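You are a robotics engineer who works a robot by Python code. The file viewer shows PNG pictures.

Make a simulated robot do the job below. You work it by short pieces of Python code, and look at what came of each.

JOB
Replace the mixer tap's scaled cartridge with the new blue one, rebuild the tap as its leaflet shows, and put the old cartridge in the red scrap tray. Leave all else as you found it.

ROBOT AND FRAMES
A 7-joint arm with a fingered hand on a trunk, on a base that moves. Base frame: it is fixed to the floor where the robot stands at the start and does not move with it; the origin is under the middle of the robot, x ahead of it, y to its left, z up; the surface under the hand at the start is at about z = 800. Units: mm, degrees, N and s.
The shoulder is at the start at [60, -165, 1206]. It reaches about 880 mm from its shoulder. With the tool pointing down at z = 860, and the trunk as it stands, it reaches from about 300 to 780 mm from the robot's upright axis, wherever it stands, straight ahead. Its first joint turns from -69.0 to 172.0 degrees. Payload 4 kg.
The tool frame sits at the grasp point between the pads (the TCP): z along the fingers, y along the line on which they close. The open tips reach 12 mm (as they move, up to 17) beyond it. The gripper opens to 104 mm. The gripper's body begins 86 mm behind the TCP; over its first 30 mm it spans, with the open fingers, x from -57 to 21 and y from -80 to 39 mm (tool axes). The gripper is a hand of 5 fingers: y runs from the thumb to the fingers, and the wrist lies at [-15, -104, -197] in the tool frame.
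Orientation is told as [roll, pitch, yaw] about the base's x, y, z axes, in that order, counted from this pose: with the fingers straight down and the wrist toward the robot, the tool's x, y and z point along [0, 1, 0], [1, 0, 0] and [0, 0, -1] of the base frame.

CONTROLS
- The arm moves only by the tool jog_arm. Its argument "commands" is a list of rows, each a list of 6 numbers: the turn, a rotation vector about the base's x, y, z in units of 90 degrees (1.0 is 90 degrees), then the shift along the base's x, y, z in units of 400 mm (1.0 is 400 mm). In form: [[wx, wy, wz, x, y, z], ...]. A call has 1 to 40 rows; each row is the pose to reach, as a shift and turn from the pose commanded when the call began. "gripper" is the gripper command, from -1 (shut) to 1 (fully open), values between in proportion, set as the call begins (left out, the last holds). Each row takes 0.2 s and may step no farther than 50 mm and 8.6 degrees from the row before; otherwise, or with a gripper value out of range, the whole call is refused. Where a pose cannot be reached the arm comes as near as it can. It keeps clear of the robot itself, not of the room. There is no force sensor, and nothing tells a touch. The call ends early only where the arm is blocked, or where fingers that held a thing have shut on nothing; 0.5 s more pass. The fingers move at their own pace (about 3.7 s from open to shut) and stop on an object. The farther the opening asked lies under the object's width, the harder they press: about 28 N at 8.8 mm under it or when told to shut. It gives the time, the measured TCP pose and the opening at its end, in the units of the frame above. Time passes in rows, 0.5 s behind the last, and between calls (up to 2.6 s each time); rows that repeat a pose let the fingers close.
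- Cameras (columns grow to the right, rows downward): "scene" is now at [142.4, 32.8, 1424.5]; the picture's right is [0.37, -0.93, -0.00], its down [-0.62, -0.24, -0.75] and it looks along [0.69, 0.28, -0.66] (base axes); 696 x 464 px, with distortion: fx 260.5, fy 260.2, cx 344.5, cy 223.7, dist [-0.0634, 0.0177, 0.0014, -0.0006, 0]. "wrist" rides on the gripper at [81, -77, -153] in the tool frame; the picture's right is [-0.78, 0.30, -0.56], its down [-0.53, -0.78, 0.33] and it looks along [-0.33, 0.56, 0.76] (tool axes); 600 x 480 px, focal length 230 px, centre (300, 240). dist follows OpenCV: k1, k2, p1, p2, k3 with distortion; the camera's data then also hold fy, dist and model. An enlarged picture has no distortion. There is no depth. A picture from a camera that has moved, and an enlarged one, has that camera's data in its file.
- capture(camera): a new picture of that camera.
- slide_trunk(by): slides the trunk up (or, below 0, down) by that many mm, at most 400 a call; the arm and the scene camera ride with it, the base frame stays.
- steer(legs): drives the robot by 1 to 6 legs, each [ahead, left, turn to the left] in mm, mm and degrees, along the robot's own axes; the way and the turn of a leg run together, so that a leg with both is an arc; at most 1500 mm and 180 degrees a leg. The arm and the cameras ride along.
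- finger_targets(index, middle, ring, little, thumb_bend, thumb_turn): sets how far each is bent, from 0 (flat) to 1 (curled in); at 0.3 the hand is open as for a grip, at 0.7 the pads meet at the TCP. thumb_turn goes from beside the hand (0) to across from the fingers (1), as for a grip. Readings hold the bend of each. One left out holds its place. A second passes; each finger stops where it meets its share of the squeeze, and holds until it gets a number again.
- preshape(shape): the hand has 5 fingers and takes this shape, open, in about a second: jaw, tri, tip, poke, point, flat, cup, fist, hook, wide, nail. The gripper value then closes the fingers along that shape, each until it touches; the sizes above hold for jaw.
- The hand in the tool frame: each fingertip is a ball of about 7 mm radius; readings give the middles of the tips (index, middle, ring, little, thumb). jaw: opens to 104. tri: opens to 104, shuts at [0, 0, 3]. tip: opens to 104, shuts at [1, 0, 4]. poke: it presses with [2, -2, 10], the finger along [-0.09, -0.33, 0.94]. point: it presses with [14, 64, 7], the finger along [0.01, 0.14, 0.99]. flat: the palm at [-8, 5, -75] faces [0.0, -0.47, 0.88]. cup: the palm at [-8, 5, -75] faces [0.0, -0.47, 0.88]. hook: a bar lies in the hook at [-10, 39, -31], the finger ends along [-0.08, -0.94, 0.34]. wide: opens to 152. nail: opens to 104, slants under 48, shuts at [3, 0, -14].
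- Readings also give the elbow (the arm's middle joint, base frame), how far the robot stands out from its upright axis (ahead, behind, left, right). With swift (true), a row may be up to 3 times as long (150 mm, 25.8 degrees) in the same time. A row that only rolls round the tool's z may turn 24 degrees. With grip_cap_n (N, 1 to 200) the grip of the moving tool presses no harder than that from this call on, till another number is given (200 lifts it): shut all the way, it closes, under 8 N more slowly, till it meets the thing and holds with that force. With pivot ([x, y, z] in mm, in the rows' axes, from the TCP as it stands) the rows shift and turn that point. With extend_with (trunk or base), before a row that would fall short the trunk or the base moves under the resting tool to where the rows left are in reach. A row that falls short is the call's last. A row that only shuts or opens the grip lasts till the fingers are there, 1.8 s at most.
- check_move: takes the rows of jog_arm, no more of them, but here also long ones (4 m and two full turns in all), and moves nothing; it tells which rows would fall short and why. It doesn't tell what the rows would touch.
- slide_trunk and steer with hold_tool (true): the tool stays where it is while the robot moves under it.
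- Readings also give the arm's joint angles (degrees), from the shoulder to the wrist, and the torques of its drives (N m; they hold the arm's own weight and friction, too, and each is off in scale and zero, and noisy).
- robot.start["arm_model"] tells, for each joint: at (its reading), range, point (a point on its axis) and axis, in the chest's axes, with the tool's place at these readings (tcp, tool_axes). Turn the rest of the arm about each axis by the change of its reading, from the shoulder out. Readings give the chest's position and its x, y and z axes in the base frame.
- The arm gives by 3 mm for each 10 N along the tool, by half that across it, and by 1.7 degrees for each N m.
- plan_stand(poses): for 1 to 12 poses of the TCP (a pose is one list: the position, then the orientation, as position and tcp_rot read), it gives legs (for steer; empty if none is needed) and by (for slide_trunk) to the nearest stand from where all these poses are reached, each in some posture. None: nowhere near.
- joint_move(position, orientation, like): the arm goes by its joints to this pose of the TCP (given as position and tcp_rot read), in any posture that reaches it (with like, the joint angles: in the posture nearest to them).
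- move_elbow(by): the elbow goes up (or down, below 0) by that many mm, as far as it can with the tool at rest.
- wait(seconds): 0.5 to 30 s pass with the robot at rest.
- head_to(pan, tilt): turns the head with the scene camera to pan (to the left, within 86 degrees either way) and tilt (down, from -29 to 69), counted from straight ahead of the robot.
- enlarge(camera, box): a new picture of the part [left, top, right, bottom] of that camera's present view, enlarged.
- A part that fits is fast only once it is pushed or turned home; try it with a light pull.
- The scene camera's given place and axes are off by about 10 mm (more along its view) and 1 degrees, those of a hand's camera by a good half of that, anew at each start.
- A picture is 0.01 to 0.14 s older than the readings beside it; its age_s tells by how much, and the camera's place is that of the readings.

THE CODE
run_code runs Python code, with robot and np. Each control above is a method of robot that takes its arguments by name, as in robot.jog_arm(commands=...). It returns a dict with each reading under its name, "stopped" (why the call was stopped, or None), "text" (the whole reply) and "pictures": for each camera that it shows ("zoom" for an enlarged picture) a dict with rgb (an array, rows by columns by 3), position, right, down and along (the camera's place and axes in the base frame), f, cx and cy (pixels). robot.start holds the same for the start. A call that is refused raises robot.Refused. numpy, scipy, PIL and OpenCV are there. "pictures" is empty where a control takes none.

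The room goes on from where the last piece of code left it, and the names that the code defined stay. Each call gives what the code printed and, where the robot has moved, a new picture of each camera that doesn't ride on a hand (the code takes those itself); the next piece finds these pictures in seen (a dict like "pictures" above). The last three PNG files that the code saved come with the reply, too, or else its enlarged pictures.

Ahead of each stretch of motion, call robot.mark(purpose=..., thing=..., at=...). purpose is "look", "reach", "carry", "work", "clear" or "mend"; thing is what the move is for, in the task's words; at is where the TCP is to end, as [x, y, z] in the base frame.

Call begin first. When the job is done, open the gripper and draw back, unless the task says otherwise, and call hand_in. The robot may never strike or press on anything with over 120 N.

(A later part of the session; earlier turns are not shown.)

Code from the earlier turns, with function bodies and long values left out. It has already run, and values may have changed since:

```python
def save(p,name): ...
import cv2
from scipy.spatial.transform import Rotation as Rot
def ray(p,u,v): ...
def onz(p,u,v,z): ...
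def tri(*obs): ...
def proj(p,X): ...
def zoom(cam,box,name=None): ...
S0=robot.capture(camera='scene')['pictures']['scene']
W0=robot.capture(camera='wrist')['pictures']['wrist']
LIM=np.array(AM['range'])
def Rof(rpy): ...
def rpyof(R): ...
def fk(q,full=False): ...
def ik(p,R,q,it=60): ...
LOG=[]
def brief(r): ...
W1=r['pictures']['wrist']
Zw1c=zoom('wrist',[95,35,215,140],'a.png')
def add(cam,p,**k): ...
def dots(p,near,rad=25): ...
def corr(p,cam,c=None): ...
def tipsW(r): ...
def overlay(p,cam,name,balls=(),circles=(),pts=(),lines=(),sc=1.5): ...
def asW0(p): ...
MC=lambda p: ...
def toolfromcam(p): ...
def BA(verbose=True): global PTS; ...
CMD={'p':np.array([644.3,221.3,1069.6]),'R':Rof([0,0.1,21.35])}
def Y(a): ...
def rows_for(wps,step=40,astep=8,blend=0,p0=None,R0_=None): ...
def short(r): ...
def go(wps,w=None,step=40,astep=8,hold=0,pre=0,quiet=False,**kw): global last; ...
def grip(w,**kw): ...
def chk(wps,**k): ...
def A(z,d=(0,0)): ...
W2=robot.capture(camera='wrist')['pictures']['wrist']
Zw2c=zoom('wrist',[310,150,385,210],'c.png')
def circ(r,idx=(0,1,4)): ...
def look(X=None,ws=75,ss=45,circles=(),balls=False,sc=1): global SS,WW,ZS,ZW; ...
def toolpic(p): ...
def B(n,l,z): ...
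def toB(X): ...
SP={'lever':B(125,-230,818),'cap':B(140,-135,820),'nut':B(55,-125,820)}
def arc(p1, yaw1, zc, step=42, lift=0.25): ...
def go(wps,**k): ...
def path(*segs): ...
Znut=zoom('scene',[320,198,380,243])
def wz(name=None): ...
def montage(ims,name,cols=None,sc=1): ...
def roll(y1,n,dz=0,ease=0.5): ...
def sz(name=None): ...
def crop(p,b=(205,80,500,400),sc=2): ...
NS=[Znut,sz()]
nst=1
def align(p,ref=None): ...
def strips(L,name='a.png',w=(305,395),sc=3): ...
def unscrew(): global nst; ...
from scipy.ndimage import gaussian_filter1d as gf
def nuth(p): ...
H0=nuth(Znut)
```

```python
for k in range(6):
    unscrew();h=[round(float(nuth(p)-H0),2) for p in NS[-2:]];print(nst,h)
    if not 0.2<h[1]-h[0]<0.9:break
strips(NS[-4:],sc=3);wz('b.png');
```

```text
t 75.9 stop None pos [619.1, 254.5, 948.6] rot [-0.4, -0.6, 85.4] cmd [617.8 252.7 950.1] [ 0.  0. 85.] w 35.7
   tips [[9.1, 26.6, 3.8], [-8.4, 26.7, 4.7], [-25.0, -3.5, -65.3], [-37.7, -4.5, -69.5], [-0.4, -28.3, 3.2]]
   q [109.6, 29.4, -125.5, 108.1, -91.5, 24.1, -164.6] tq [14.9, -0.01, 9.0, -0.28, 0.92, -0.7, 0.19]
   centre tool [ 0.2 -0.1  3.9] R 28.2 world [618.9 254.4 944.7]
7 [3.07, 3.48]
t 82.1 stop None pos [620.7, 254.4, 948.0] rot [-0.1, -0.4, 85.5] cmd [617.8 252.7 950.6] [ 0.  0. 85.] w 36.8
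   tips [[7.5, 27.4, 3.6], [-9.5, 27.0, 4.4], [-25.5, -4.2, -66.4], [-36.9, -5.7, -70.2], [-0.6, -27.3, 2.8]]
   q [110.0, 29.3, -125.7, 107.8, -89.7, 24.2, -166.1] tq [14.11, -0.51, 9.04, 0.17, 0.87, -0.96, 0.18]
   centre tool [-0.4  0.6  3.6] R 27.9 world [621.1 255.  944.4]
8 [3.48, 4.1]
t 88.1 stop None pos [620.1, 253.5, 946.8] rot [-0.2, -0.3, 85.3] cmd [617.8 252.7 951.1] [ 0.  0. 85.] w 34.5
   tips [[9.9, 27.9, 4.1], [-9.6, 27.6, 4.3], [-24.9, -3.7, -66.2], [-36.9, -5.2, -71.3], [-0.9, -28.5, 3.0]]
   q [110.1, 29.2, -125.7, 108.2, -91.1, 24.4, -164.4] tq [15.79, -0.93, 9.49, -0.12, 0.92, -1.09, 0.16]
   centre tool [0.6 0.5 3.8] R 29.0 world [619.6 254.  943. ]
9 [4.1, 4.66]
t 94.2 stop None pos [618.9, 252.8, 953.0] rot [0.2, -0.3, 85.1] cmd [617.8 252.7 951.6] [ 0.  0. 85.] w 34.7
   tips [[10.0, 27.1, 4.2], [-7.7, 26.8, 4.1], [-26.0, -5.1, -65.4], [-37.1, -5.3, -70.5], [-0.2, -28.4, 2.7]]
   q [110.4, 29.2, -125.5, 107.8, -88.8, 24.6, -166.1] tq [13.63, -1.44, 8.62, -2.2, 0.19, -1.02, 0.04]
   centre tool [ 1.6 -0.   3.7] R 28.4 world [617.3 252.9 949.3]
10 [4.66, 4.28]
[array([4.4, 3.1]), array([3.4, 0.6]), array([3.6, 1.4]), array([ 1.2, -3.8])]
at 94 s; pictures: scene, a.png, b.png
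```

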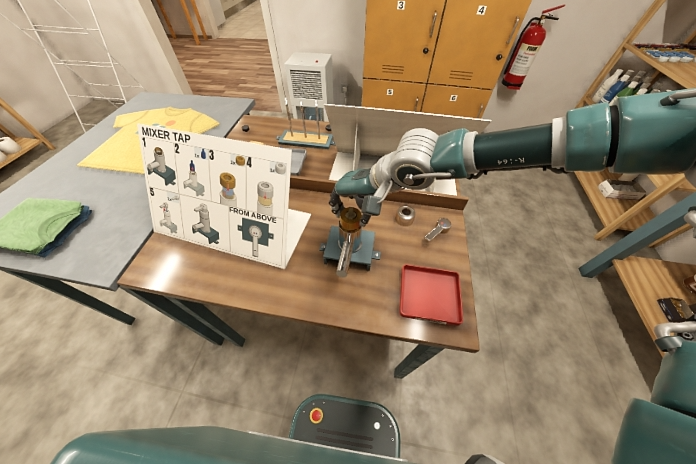

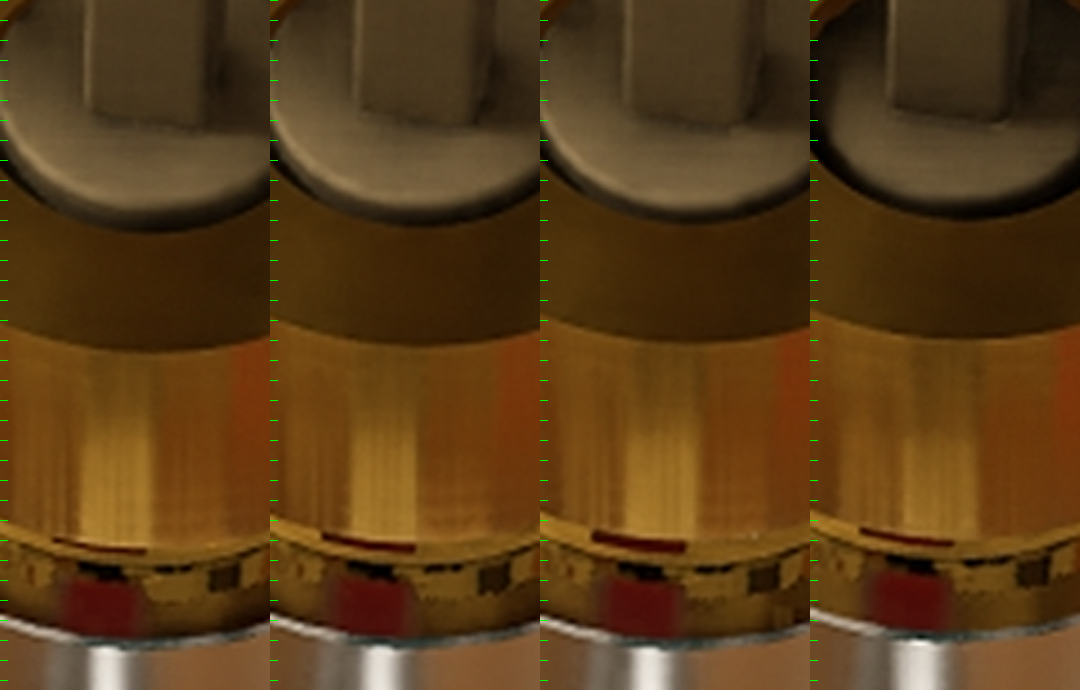

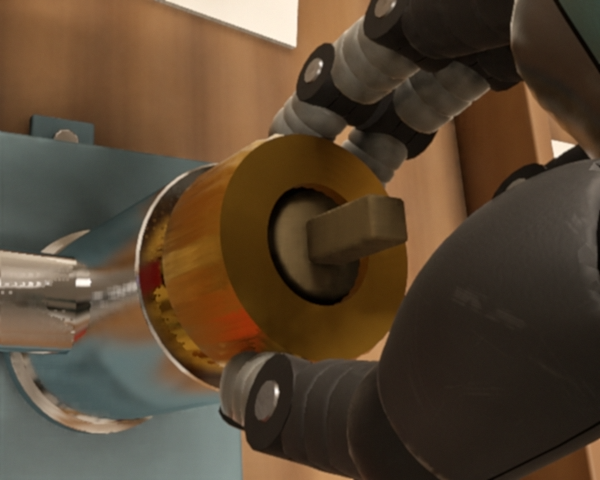

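```python
ZWN=wz();rN=last
robot.mark(purpose='carry',thing='brass nut',at=A(1010))
r=go([(A(958,(1,0.7)),85,4),(A(1010,(1,0.7)),85,16)]);circ(r);ZWN2=wz('a.png');look(A(960),ss=35)
```

```text
t 95.9 stop None pos [620.1, 253.9, 1010.7] rot [0.3, -0.2, 85.0] cmd [ 618.8  253.4 1010. ] [ 0.  0. 85.] w 34.6
   tips [[10.0, 27.1, 4.2], [-8.8, 25.3, 3.7], [-26.0, -5.1, -65.4], [-37.1, -5.3, -70.5], [1.3, -28.3, 3.4]]
   q [114.4, 31.7, -119.8, 108.4, -79.9, 31.9, -171.6] tq [13.13, -1.41, 8.99, -2.86, 0.15, -1.13, 0.06]
   centre tool [ 3.1 -0.2  3.8] R 28.2 world [ 616.9  254.  1006.9]
at 96 s; pictures: scene, a.png, zw.png, zs.png
```

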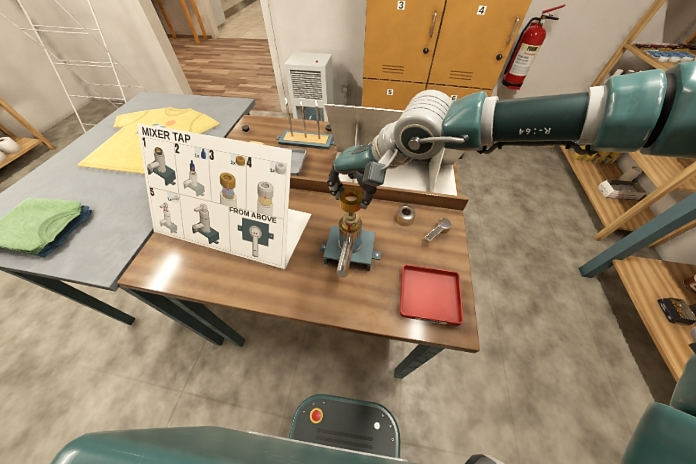

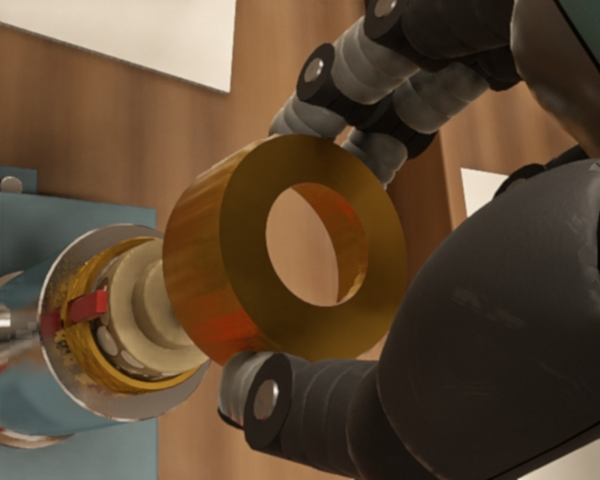

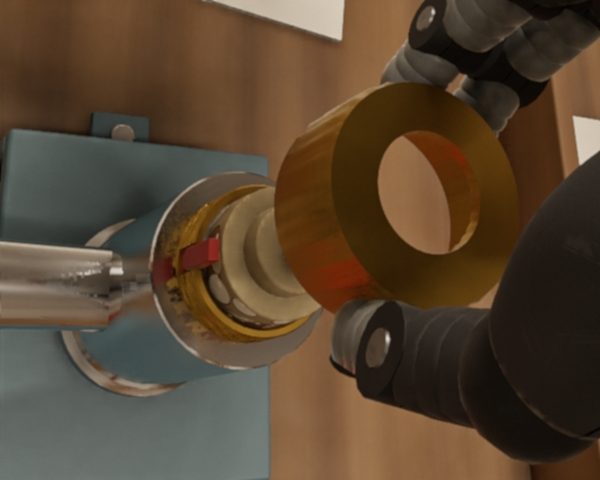

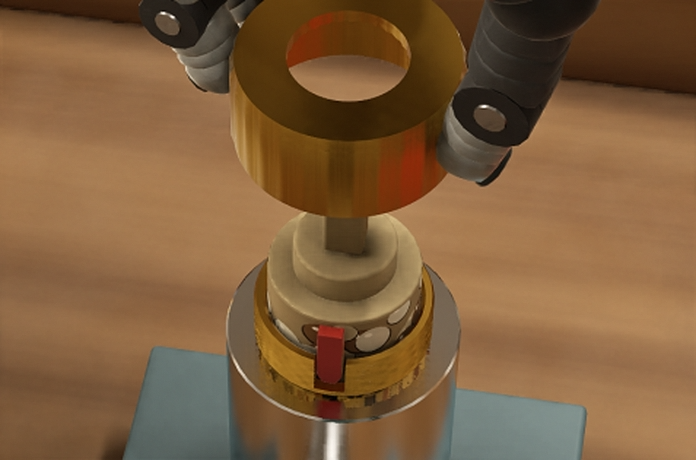

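```python
X,e=tri((corr(ZWN2,'w'),317,245),(corr(ZS,'s'),349,56));print(X,e)
def zat(p,u,v,c,R):
    # height at which the ray meets the near side of the upright cylinder (c,R)
    o,d=ray(p,u,v);f=o[:2]-np.array(c)[:2];a=d[:2]@d[:2];b=f@d[:2];t=(-b-np.sqrt(max(0,b*b-a*(f@f-R*R))))/a;return o+t*d
t,b=zat(corr(ZS,'s'),349,140,X,23.5),zat(corr(ZS,'s'),347,217,X,23.5);print(t,b,toolfromcam(WW)[0])
drop=1010.4-(X[2]-(t[2]-b[2]));print('nut bottom under TCP',drop)
SP['nut']=B(55,-135,800+drop)
wp=path(('a',SP['nut']+[0,0,10],45,(1040,970),(0.45,0)),('l',SP['nut'],45,4));chk(wp,astep=8.4)
print([toB(w[0]).round().tolist() for w in wp])
```

```text
[ 621.5  255.2 1011.1] [0.6 0.6]
[ 600.7  244.4 1012.2] [600.7 244.3 987.9] [ 619.7  252.5 1011. ]
nut bottom under TCP 23.520810396368915
every row is in reach
fingertips at the last pose, as now bent (base frame): [[726.0, 169.0, 819.0], [738.0, 156.0, 819.0], [729.0, 121.0, 888.0], [737.0, 113.0, 894.0], [694.0, 124.0, 820.0]]
[[8.0, -17.0, 1016.0], [18.0, -42.0, 1015.0], [29.0, -70.0, 1003.0], [39.0, -95.0, 978.0], [46.0, -113.0, 947.0], [51.0, -125.0, 913.0], [54.0, -132.0, 880.0], [55.0, -134.0, 853.0], [55.0, -135.0, 834.0], [55.0, -135.0, 824.0]]
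at 96 s; pictures: scene
```

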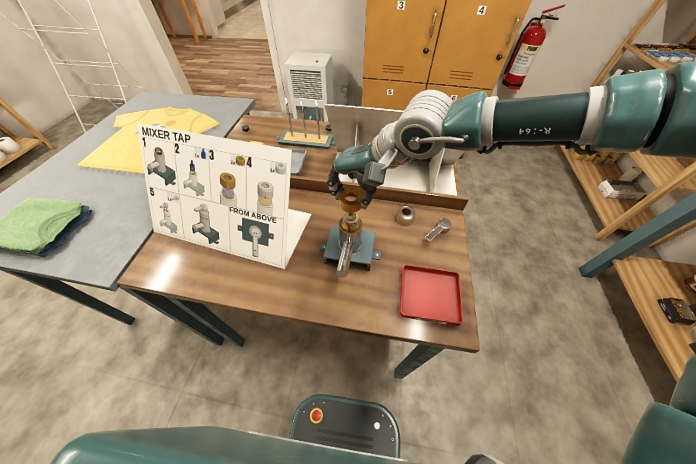

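```python
SP['nut']=B(55,-135,817.5)
robot.mark(purpose='carry',thing='brass nut',at=SP['nut'].tolist())
wp=path(('a',SP['nut']+[0,0,10],45,(1040,970),(0.45,0)),('l',SP['nut'],45,4))
r=go(wp);circ(r);P=wz();montage([ZWN2,P],'b.png');look(ss=35)
Zold=sz();overlay(Zold,'s','a.png',circles=[(A(948),17.5),(A(957),11.5),(A(936),20.5),(A(925),27)]);montage([ZWN2,P],'b.png')
```

```text
t 98.5 stop None pos [714.5, 143.5, 817.0] rot [0.2, 0.0, 45.0] cmd [713.9 142.8 817.5] [ 0.  0. 45.] w 34.8
   tips [[8.9, 27.2, 3.4], [-8.8, 25.3, 3.7], [-26.0, -5.1, -65.4], [-37.1, -5.3, -70.5], [-0.8, -29.7, 2.2]]
   q [86.5, 43.7, -119.4, 103.5, -141.1, 36.8, -112.2] tq [13.74, 0.01, 8.65, -0.2, -0.61, -0.68, 0.11]
   centre tool [ 3.  -1.1  3.1] R 28.9 world [711.6 144.9 813.9]
at 99 s; pictures: scene, zs.png, a.png, b.png
```

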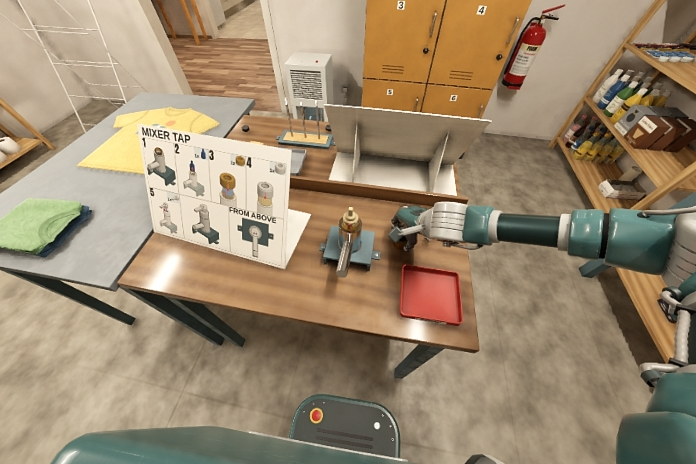

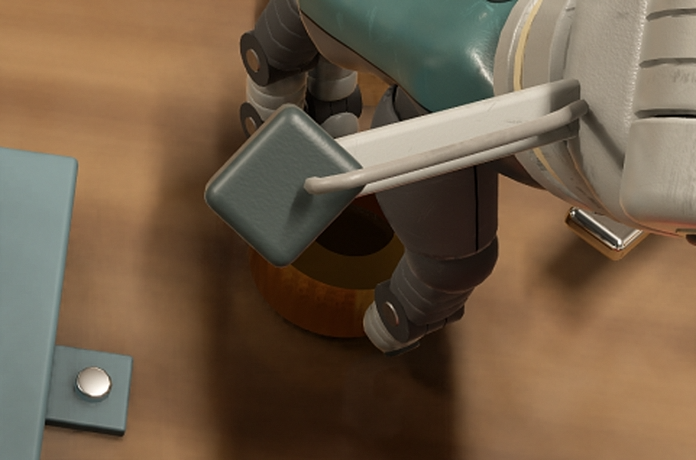

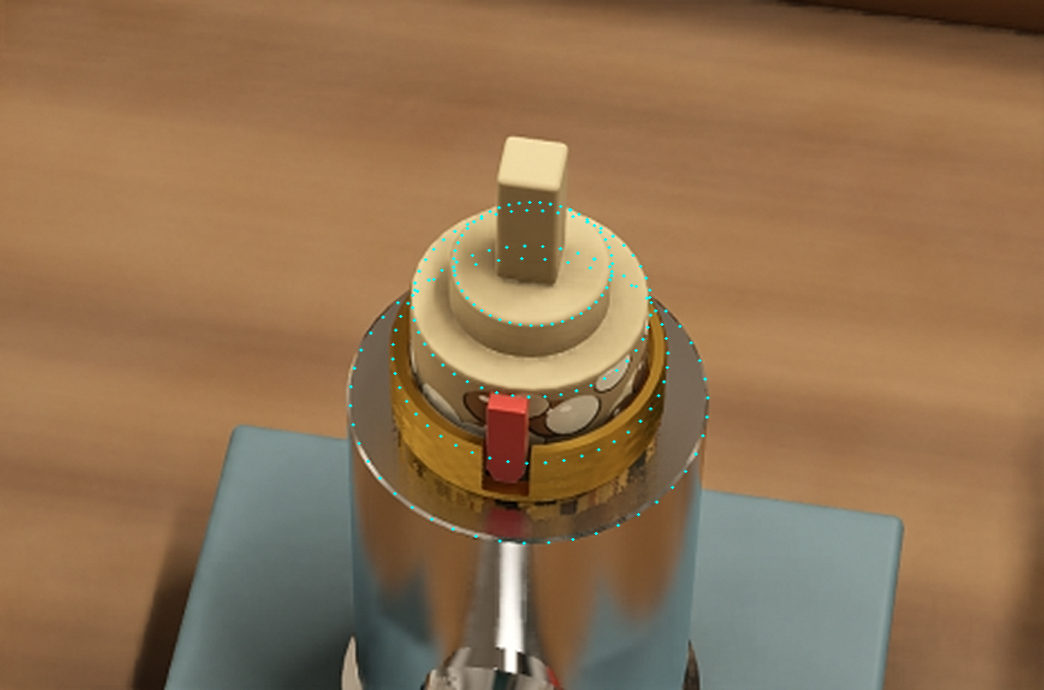

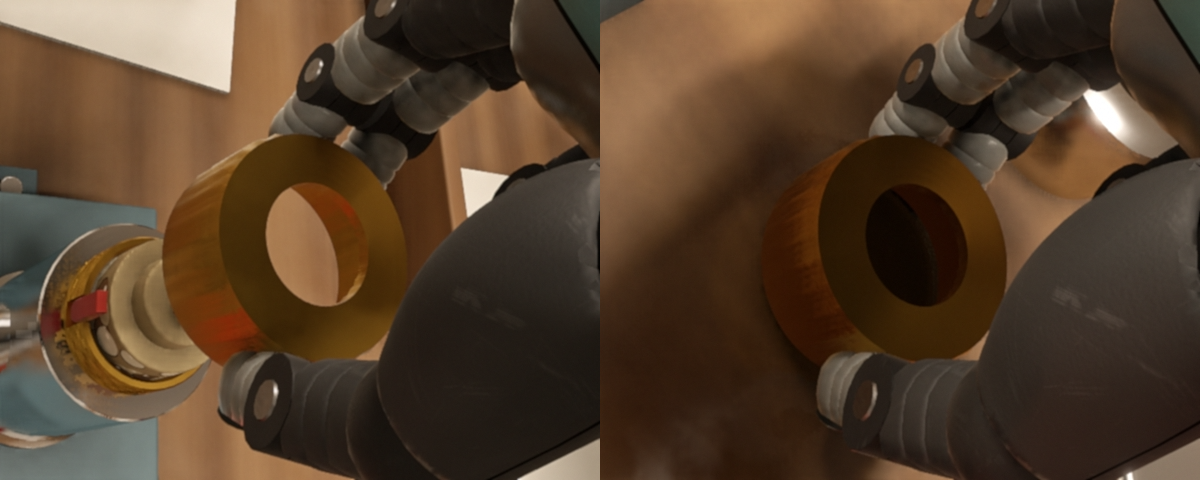

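```python
SP['nut'][2]=816.7
robot.mark(purpose='clear',thing='brass nut',at=(SP['nut']+[0,0,40]).tolist())
r=go([(SP['nut'],45)],w=60,hold=3,quiet=True)
AXY=np.array([617.6,252.8])
robot.mark(purpose='reach',thing='old cartridge',at=A(947.5))
r=go(path(('a',A(1003),70,(1000,1040),(0,0.3)),('l',A(960),72,22),('l',A(947.5),72,13)),w=52)
look(A(950),circles=[(A(948),17.5)],ss=35)
for p,uv in((Zw1c,[(284,141),(300,135),(319,149),(303,156)]),(Zw2c,[(338,177),(355,181),(362,203),(344,199)])):
    P=np.array([onz(corr(p,'w'),*x,872) for x in uv]);print(P.mean(0),[round(np.degrees(np.arctan2(*(P[(i+1)%4]-P[i])[1::-1]))) for i in range(4)])
print(onz(corr(Zw1c,'w'),332,201,836),onz(corr(Zw2c,'w'),323,258,836))
```

```text
t 103.1 stop None pos [616.6, 252.7, 946.1] rot [0.0, 0.0, 72.1] cmd [617.6 252.8 947.5] [ 0.  0. 72.] w 51.3
   tips [[8.3, 33.8, 4.3], [-8.4, 33.4, 3.8], [-24.8, -7.1, -53.9], [-36.1, -7.8, -61.6], [0.3, -33.8, 3.8]]
   q [106.4, 30.5, -120.6, 111.8, -112.3, 33.6, -135.4] tq [13.62, -0.37, 8.13, -1.28, -0.42, -0.83, 0.07]
[823.8 623.9 872. ] [15, -65, -164, 111]
[822.2 621.5 872. ] [23, -67, -157, 110]
[846.5 632.1 836. ] [846.  632.9 836. ]
at 103 s; pictures: scene, zw.png, zs.png
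```

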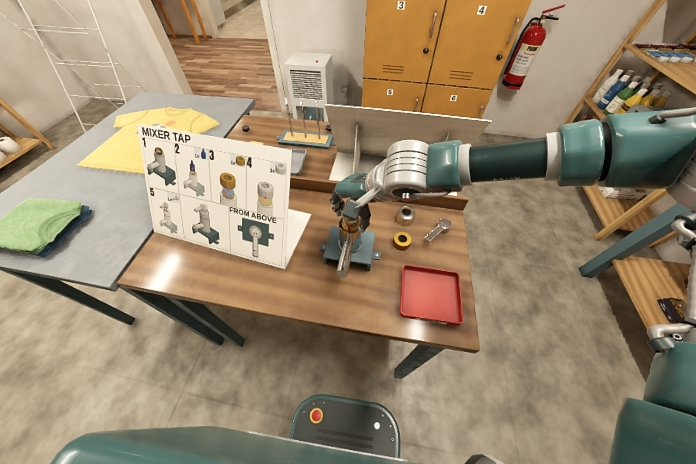

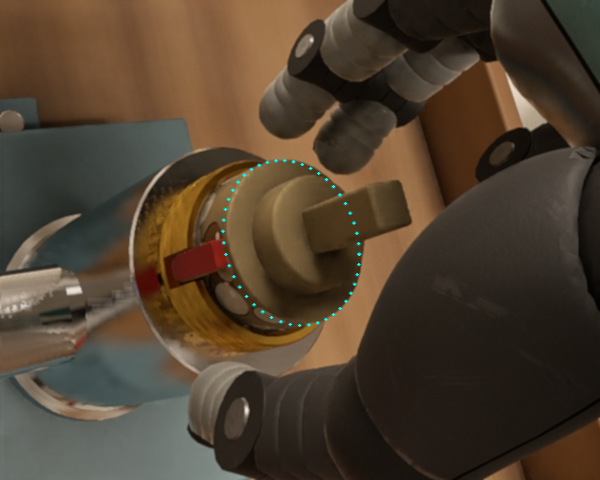

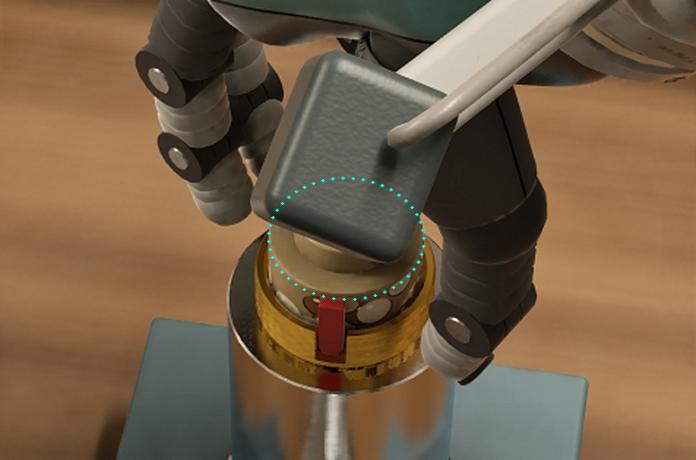

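```python
Cseat_open=wz()
r=grip(0);circ(r);Cseat=wz();rO=r
robot.mark(purpose='work',thing='old cartridge',at=A(995))
r=go([(A(955),72,4),(A(995),72,14)]);circ(r);Cup=wz();look(A(965),ss=35);montage([Cseat,Cup],'a.png')
```

```text
t 104.8 stop None pos [616.3, 251.6, 946.4] rot [0.0, -0.1, 72.1] cmd [617.6 252.8 947.5] [ 0.  0. 72.] w 26.6
   tips [[9.1, 20.9, 3.7], [-8.7, 24.6, 4.3], [-25.3, -7.1, -59.4], [-35.7, -6.8, -66.3], [0.3, -19.1, 2.0]]
   q [106.4, 30.6, -120.6, 111.8, -112.4, 33.6, -135.3] tq [13.39, 0.31, 6.86, -1.14, 0.04, -0.13, 0.11]
   centre tool [-3.9  2.8  3.3] R 22.3 world [620.9 253.1 943.1]
t 106.3 stop None pos [619.4, 252.0, 993.7] rot [0.0, 0.0, 72.1] cmd [617.6 252.8 995. ] [ 0.  0. 72.] w 25.3
   tips [[9.1, 20.9, 3.7], [-8.9, 21.1, 3.0], [-25.0, -5.7, -66.0], [-36.9, -5.2, -71.1], [1.6, -21.5, 2.3]]
   q [112.6, 31.3, -119.5, 112.6, -102.1, 35.2, -141.0] tq [13.85, -1.11, 8.58, -1.85, -0.27, -0.74, 0.09]
   centre tool [-0.1  0.7  3. ] R 22.2 world [619.7 252.6 990.7]
at 106 s; pictures: scene, zw.png, zs.png, a.png
```

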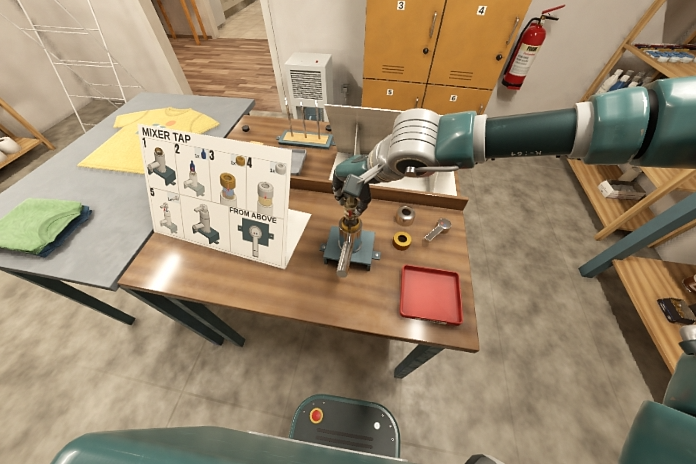

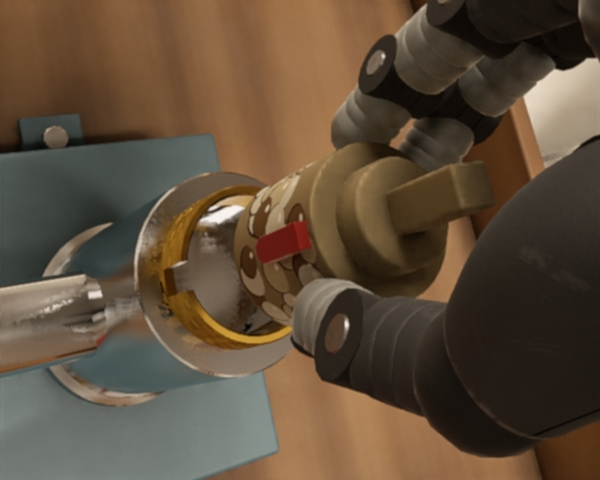

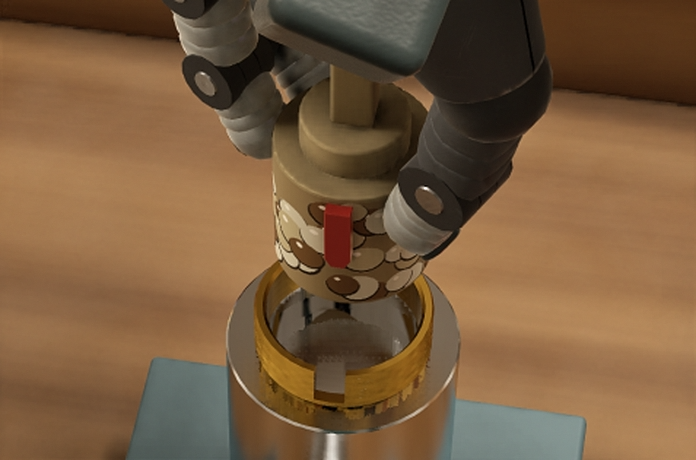

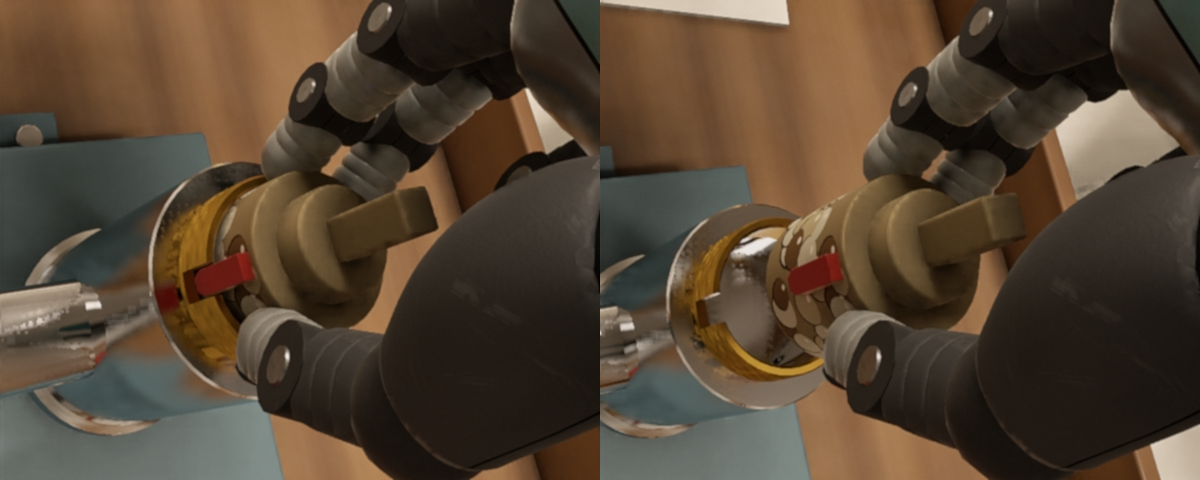

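```python
t,b=zat(corr(ZS,'s'),350,203,AXY+[1,0],17.5),zat(corr(ZS,'s'),348,302,AXY+[1,0],17.5);print(t,b)
print([toB(onz(corr(SS,'s'),*uv,815)) for uv in[(402,266),(460,273),(462,323),(400,314)]])
TR=B(-88,-210,803+(t[2]-b[2]));print(TR)
robot.mark(purpose='carry',thing='old cartridge',at=TR.tolist())
wp=path(('a',TR+[0,0,10],35,(1030,980),(0.4,0)),('l',TR,35,4));chk(wp,astep=8.4)
r=go(wp);circ(r);P=wz();look(TR-[0,0,15],ss=45,ws=100);montage([Cup,P],'a.png')
```

```text
[603.  244.9 993.4] [603.1 244.6 960. ]
[array([ -27. , -138.8,  815. ]), array([ -21.6, -284.9,  815. ]), array([-148.1, -279.7,  815. ]), array([-150.9, -140.6,  815. ])]
[602.7  25.7 836.4]
every row is in reach
fingertips at the last pose, as now bent (base frame): [[615.0, 45.0, 832.0], [625.0, 31.0, 833.0], [613.0, 3.0, 902.0], [620.0, -7.0, 907.0], [585.0, 16.0, 833.0]]
t 109.4 stop None pos [601.8, 25.8, 837.8] rot [-0.1, -0.1, 35.2] cmd [602.7  25.7 836.4] [ 0.  0. 35.] w 25.4
   tips [[9.6, 19.7, 3.3], [-8.9, 21.1, 3.0], [-25.0, -5.7, -66.0], [-36.9, -5.2, -71.1], [0.0, -21.4, 2.5]]
   q [80.6, 67.6, -118.8, 133.5, -160.9, 53.5, -99.6] tq [7.88, 1.9, 5.35, 1.71, -0.3, -0.18, 0.09]
   centre tool [-1.2  0.5  2.9] R 22.0 world [602.9  25.2 834.9]
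at 109 s; pictures: scene, zw.png, zs.png, a.png
```

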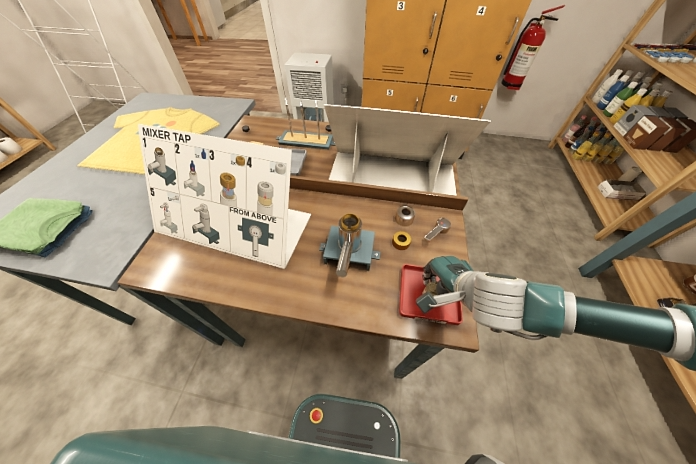

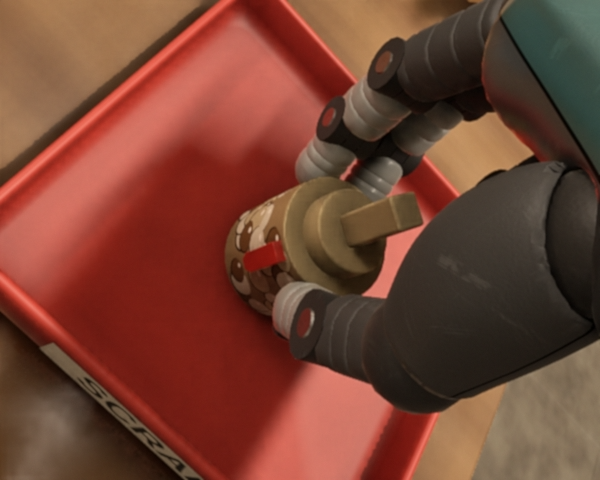

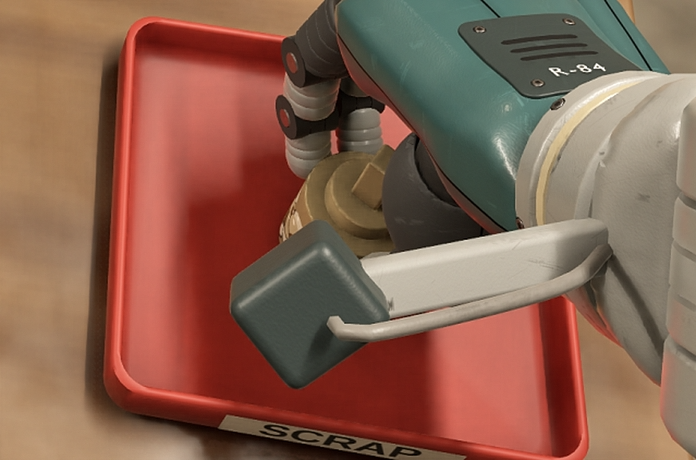

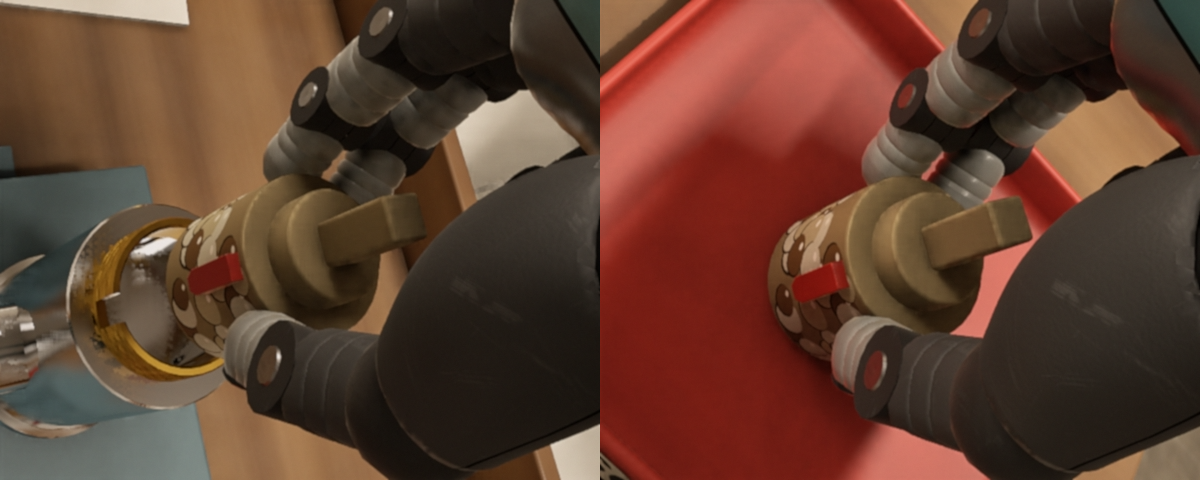

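```python
cS0,cS1,cW0,cW1,cW2=corr(S0,'s'),corr(SS,'s'),corr(W0,'w'),corr(W1,'w'),corr(W2,'w')
for n,ob in dict(L2TL=[(cS0,303,139),(cS1,325,105),(cW1,272,49)],L2TR=[(cS0,435,142),(cS1,491,119),(cW0,346,56)],L2footL=[(cS1,329,179),(cW1,211,172),(cW0,85,42)],railR=[(cS1,468,198),(cW0,294,154)]).items():
    X,e=tri(*ob);print(n,X,toB(X),e)
Zf=zoom('scene',[235,85,355,195],'a.png')
for uv in[(291,136),(305,138),(319,140)]:
    X=onz(cS1,*uv,820);print('rod',X,toB(X),[proj(cS1,[*X[:2],z])[0] for z in(940,970,1000)],[proj(corr(Zf,'s'),[*X[:2],z])[0] for z in(940,970,1000)])
print(toB(PTS['leafT']),toB([823,623,837]),toB([166,34,0]),last['robot x, y, heading'],last['chest position'],last['chest axes'],last['stands out'],last['trunk travel left (down, up)'])
for y in(60,100,125,145): print(y,robot.plan_stand(poses=[[823,623,837,0,0,y],[823,623,950,0,0,y]])['text'])
Zempty=sz('b.png')
```

```text
L2TL [ 812.8  432.6 1076.1] [ 242.   107.4 1076.1] [0.4 0.8 1.1]
L2TR [1047.4   50.1 1031.6] [ 340.9 -330.3 1031.6] [1.3 1.1 0.7]
L2footL [806.1 428.4 829.8] [234.3 105.6 829.8] [2.1 6.  5.9]
railR [962.   13.6 811.5] [ 248.3 -337.3  811.5] [3.4 3.4]
rod [953.3 690.5 820. ] [458.2 306.3 820. ] [array([285.7, 106.6]), array([284.2,  98.3]), array([282.6,  89.6])] [array([312.2,  95. ]), array([305.6,  60.1]), array([298.7,  23.2])]
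rod [968.1 635.3 820. ] [454.4 249.2 820. ] [array([301. , 108.4]), array([299.9, 100.1]), array([298.7,  91.4])] [array([375.3, 103.5]), array([370.4,  68.4]), array([365.2,  31.4])]
rod [982.8 581.3 820. ] [450.9 193.4 820. ] [array([316.4, 110.3]), array([315.6, 101.9]), array([314.9,  93.1])] [array([438.3, 111.8]), array([435.1,  76.7]), array([431.7,  39.5])]
[  66.7  138.3 1065.4] [313.  284.4 837. ] [-498.7  -61.5    0. ] [166.2, 34.0, 21.4] [171.6, 28.9, 1205.7] [[0.931, 0.3649, -0.0013], [-0.3649, 0.931, 0.003], [0.0022, -0.0023, 1.0]] [463.0, 240.0, 240.0, 547.0] [-701.0, 209.0]
60 legs: [[225.0, 225.0, 0.0]]
by: 0.0
100 legs: [[300.0, 225.0, 0.0]]
by: 0.0
125 legs: [[300.0, 225.0, 0.0]]
by: -100.0
145 legs: [[300.0, 300.0, 0.0], [0.0, 0.0, 15.0]]
by: 0.0
at 109 s; pictures: scene, a.png, b.png
```

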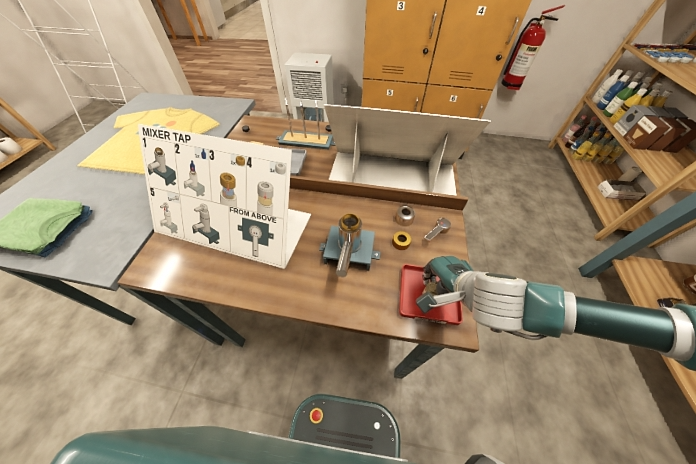

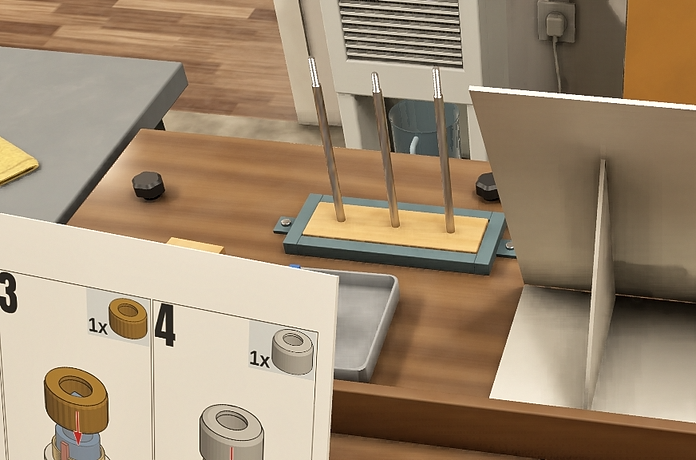

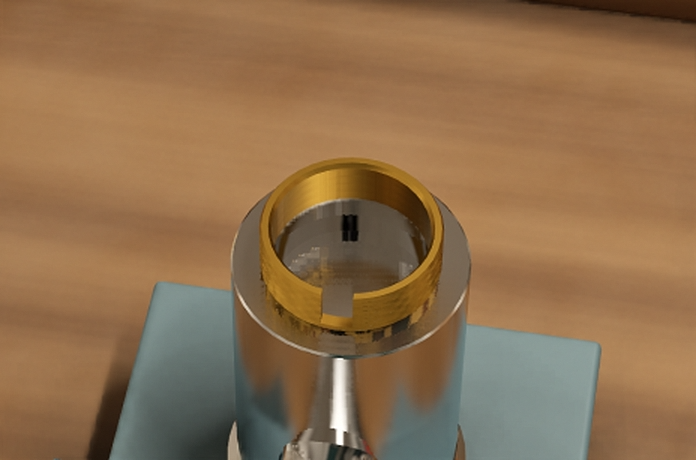

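```python
from scipy.spatial import cKDTree
def quad(a,b,c,d,n=45):
    u=np.linspace(0,1,n)[:,None,None];v=np.linspace(0,1,n)[None,:,None];a,b,c,d=[B(*x) for x in(a,b,c,d)]
    return ((1-u)*((1-v)*a+v*b)+u*((1-v)*d+v*c)).reshape(-1,3)
OB=np.vstack([quad((67,138,1070),(105,545,1070),(-45,560,803),(-84,155,803)),quad((242,107,1076),(260,-310,1076),(410,-310,803),(400,115,803))]+[[B(455,l,z) for z in range(820,975,8)] for l in(193,249,306)]+[[B(220,l,850) for l in range(-320,560,8)]])
TREE=cKDTree(OB)
def chest(st):
    n,l,h,dz=st;R=Rot.from_euler('z',h,degrees=True).as_matrix();return B(n,l,1206+dz)+R@[4,-3,0],R
def clear(q,cp,cR):
    p,R,P,_=fk(q,True);W=lambda x:cp+cR@x;out=[]
    for a,b,rad in[(P[1],P[3],58),(P[3],P[5],42),(P[5],P[6],48),(P[6],p+R@[-15,-10,-70],46),(p+R@[88,-88,-168],P[6],32)]:
        out.append(TREE.query(np.linspace(W(a),W(b),25))[0].min()-rad)
    return np.array(out),W(P[3])
def nullsweep(p,R,q):
    out=[q]
    for sg in(1,-1):
        qq=q.copy();prev=None
        for k in range(14):
            pc,Rc,P,Ax=fk(qq,True);J=np.vstack([np.cross(Ax,pc-P).T/300,Ax.T]);nv=np.linalg.svd(J)[2][-1]
            nv*=np.sign(nv[2])*sg if prev is None else np.sign(nv@prev);prev=nv
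            q2=qq+nv*14
            for _ in range(3):
                pc,Rc,P,Ax=fk(q2,True);J=np.vstack([np.cross(Ax,pc-P).T/300,Ax.T]);q2=q2+np.degrees(np.linalg.pinv(J)@np.r_[(p-pc)/300,Rot.from_matrix(R@Rc.T).as_rotvec()])
            if (q2<LIM[:,0]).any() or (q2>LIM[:,1]).any():break
            qq=q2;out=out+[qq] if sg>0 else [qq]+out
    return out
CP=np.array([823,623,837.])
for st in[(-380,200,21,200),(-380,80,21,200),(-390,60,50,200),(-390,160,50,200),(-440,100,55,200),(-400,0,55,200),(-400,100,70,200)]:
  for yaw in(25,40):
    cp,cR=chest(st);p=cR.T@(CP-cp);R=cR.T@Y(yaw)
    q,ok=ik(p,R,[85,20,-120,70,-130,50,-100])
    if not ok:print(st,yaw,'no');continue
    S=nullsweep(p,R,q);print(st,yaw,q,[(int(clear(x,cp,cR)[1][2]),int(clear(x,cp,cR)[0].min())) for x in S[::3]])
```

```text
(-380, 200, 21, 200) 25 no
(-380, 200, 21, 200) 40 no
(-380, 80, 21, 200) 25 no
(-380, 80, 21, 200) 40 no
(-390, 60, 50, 200) 25 no
(-390, 60, 50, 200) 40 no
(-390, 160, 50, 200) 25 [  63.1   23.9 -118.5   42.6 -134.8   30.3  -88. ] [(1277, 54), (1241, 44), (1199, 23)]
(-390, 160, 50, 200) 40 [  64.1   25.9 -122.2   42.8 -131.2   18.2 -101.1] [(1280, 59), (1249, 54), (1208, 33), (1167, 4)]
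(-440, 100, 55, 200) 25 no
(-440, 100, 55, 200) 40 no
(-400, 0, 55, 200) 25 no
(-400, 0, 55, 200) 40 no
(-400, 100, 70, 200) 25 [  62.2   41.2 -119.9   48.9 -135.9   30.8  -75.8] [(1294, 56), (1261, 56), (1220, 43)]
(-400, 100, 70, 200) 40 [  62.7   43.4 -122.5   49.3 -140.4   19.2  -82.6] [(1295, 59), (1268, 59), (1230, 53), (1186, 27), (1144, -5)]
at 109 s; pictures: none, as the robot has not moved
```

```python
robot.mark(purpose='clear',thing='old cartridge',at=[float(TR[0]),float(TR[1]),965])
r=go([(TR+[0,0,15],35,15),([*TR[:2],965],30,40)],w=56,pre=1)
zoom('scene',[390,255,480,330],'a.png')
robot.mark(purpose='reach',thing='new blue cartridge',at=CP.tolist())
r=robot.slide_trunk(by=200);brief(r)
if not r['stopped']:
    r=robot.steer(legs=[[173,137,43.6]]);brief(r)
    r=robot.head_to(pan=-38,tilt=48);brief(r);last=r;print(toB(r['position']),toB(r['robot x, y, heading']),r['elbow'])
    WW=robot.capture(camera='wrist')['pictures']['wrist'];save(WW,'w.png');print(toolfromcam(WW)[0],rpyof(toolfromcam(WW)[1]))
```

```text
t 111.9 stop None pos [599.4, 26.2, 964.9] rot [0.1, 0.4, 30.1] cmd [602.7  25.7 965. ] [ 0.  0. 30.] w 56.9
   tips [[8.5, 34.8, 4.2], [-8.9, 34.7, 4.6], [-24.8, -7.6, -55.2], [-35.4, -7.6, -62.5], [0.0, -37.3, 3.5]]
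   q [96.7, 72.6, -108.0, 143.9, -133.6, 67.2, -107.1] tq [8.09, -1.57, 7.01, -0.28, -0.69, -0.31, 0.13]
stopped None
time_s 114.6
position [600.2, 27.1, 1163.0]
tcp_rot [0.4, 0.4, 30.1]
width 56.9
bend [0.48, 0.48, 0.95, 0.96, 0.48, 1.0]
fingertips [[8.5, 34.8, 4.2], [-8.9, 34.7, 4.6], [-24.8, -7.6, -55.2], [-35.4, -7.6, -62.5], [0.0, -37.3, 3.5]]
joint angles [97.6, 72.4, -110.1, 143.8, -134.6, 66.5, -106.5]
joint torques [7.83, -1.39, 6.48, -0.01, -0.77, -0.5, 0.06]
robot x, y, heading [166.2, 34.0, 21.4]
chest position [172.1, 28.8, 1408.9]
stopped None
time_s 117.5
position [508.9, 545.7, 1165.3]
tcp_rot [0.2, 0.3, 74.7]
width 56.9
bend [0.48, 0.48, 0.95, 0.96, 0.48, 1.0]
fingertips [[8.5, 34.8, 4.2], [-8.9, 34.7, 4.6], [-24.8, -7.6, -55.2], [-35.4, -7.6, -62.5], [0.0, -37.3, 3.5]]
joint angles [97.8, 72.3, -109.9, 143.8, -134.2, 66.7, -106.5]
joint torques [8.12, -1.35, 6.32, 0.01, -0.81, -0.45, 0.09]
robot x, y, heading [197.2, 244.3, 66.1]
chest position [202.4, 246.3, 1408.5]
stopped None
time_s 119.0
position [508.9, 545.2, 1165.6]
tcp_rot [0.3, 0.3, 74.7]
width 56.9
bend [0.48, 0.48, 0.95, 0.96, 0.48, 1.0]
fingertips [[8.5, 34.8, 4.2], [-8.9, 34.7, 4.6], [-24.8, -7.6, -55.2], [-35.4, -7.6, -62.5], [0.0, -37.3, 3.5]]
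joint angles [97.8, 72.3, -109.9, 143.8, -134.2, 66.7, -106.5]
joint torques [8.53, -1.75, 6.93, 0.47, -0.76, -0.44, 0.08]
robot x, y, heading [197.1, 244.5, 66.1]
chest position [202.5, 245.8, 1408.5]
[  -9.4  312.  1165.6] [-401.4  127.8   66.1] [712.5, 215.5, 1419.7]
[ 509.   544.8 1164.8] [ 0.2  0.3 74.7]
at 119 s; pictures: scene, a.png, w.png
```

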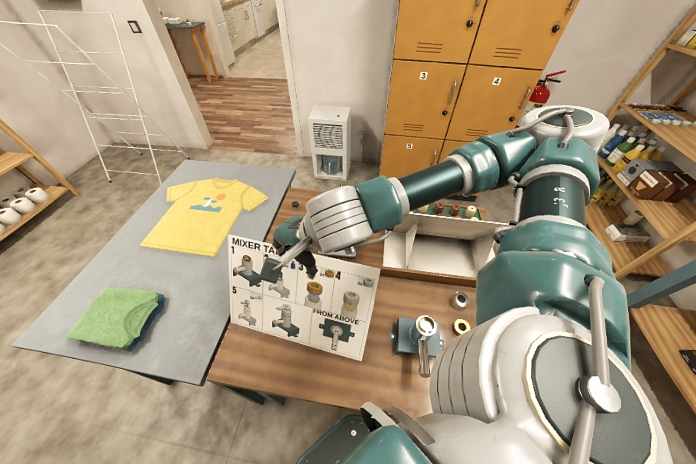

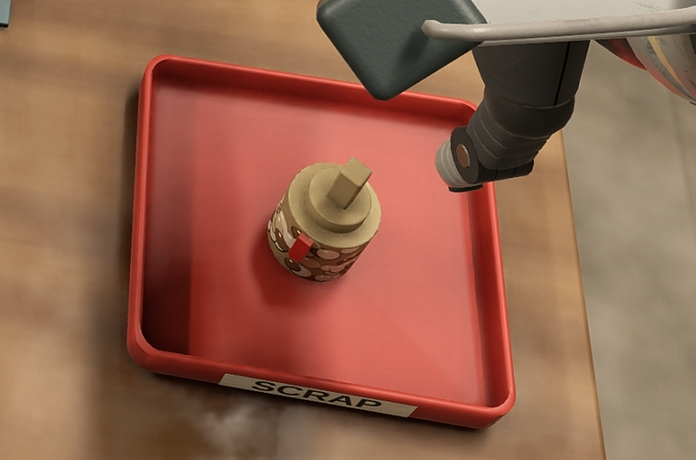

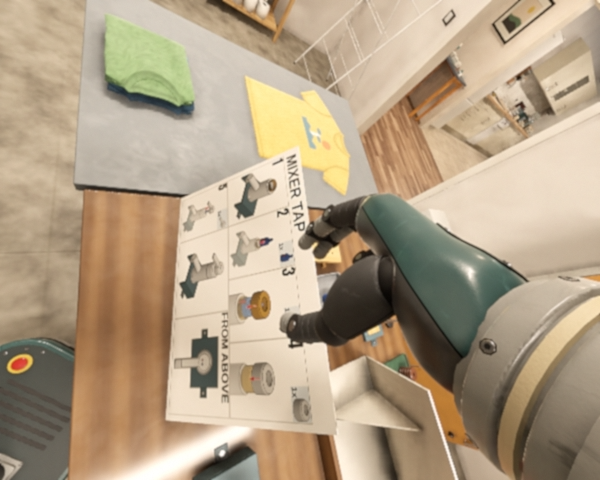

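```python
CMD['p']=np.array([509,545.2,1165.3]);CMD['R']=Rof([0.1,0.1,74.7])
def clr():
    c,e=clear(np.array(last['joint angles']),np.array(last['chest position']),np.array(last['chest axes']).T);print('clearances',c,'elbow',e,last['elbow'])
wp=path(('a',[823,623,945],35,(1175,1130),(0.75,0)))
print([toB(w[0]).round().tolist() for w in wp]);chk(wp+[(CP,35)],astep=8.4)
r=go(wp);clr();print(toolfromcam(robot.capture(camera='wrist')['pictures']['wrist'])[0])
CXY=np.array([823,623.])
def cartc(xy,zs): return [([*xy,zs],17.5),([*xy,zs+9],11.5),([*xy,zs-34],17.5)]
look([823,623,845],ws=50,ss=30,circles=cartc(CXY,837.5));save(WW,'w.png')
```

```text
[[11.0, 310.0, 1166.0], [37.0, 308.0, 1166.0], [68.0, 305.0, 1166.0], [103.0, 302.0, 1165.0], [141.0, 299.0, 1161.0], [180.0, 296.0, 1154.0], [219.0, 292.0, 1141.0], [254.0, 289.0, 1120.0], [281.0, 287.0, 1090.0], [298.0, 286.0, 1056.0], [307.0, 285.0, 1022.0], [311.0, 285.0, 991.0], [313.0, 284.0, 965.0], [313.0, 284.0, 945.0]]
every row is in reach
fingertips at the last pose, as now bent (base frame): [[846.0, 651.0, 832.0], [856.0, 636.0, 832.0], [831.0, 599.0, 891.0], [837.0, 589.0, 898.0], [792.0, 602.0, 833.0]]
t 122.4 stop None pos [822.0, 623.5, 944.3] rot [0.1, 0.2, 35.2] cmd [823. 623. 945.] [ 0.  0. 35.] w 56.9
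   tips [[8.5, 34.8, 4.2], [-8.9, 34.7, 4.6], [-24.8, -7.6, -55.2], [-35.4, -7.6, -62.5], [0.0, -37.3, 3.5]]
   q [72.3, 56.0, -111.8, 73.1, -138.9, 37.3, -93.7] tq [13.32, 4.4, 6.4, -1.17, -0.43, -0.15, 0.02]
clearances [238.5 105.1  97.2  99.4  90.6] elbow [ 701.3  299.1 1339.4] [698.5, 300.0, 1340.1]
[823.6 623.2 943.7]
at 122 s; pictures: scene, zw.png, zs.png, w.png
```

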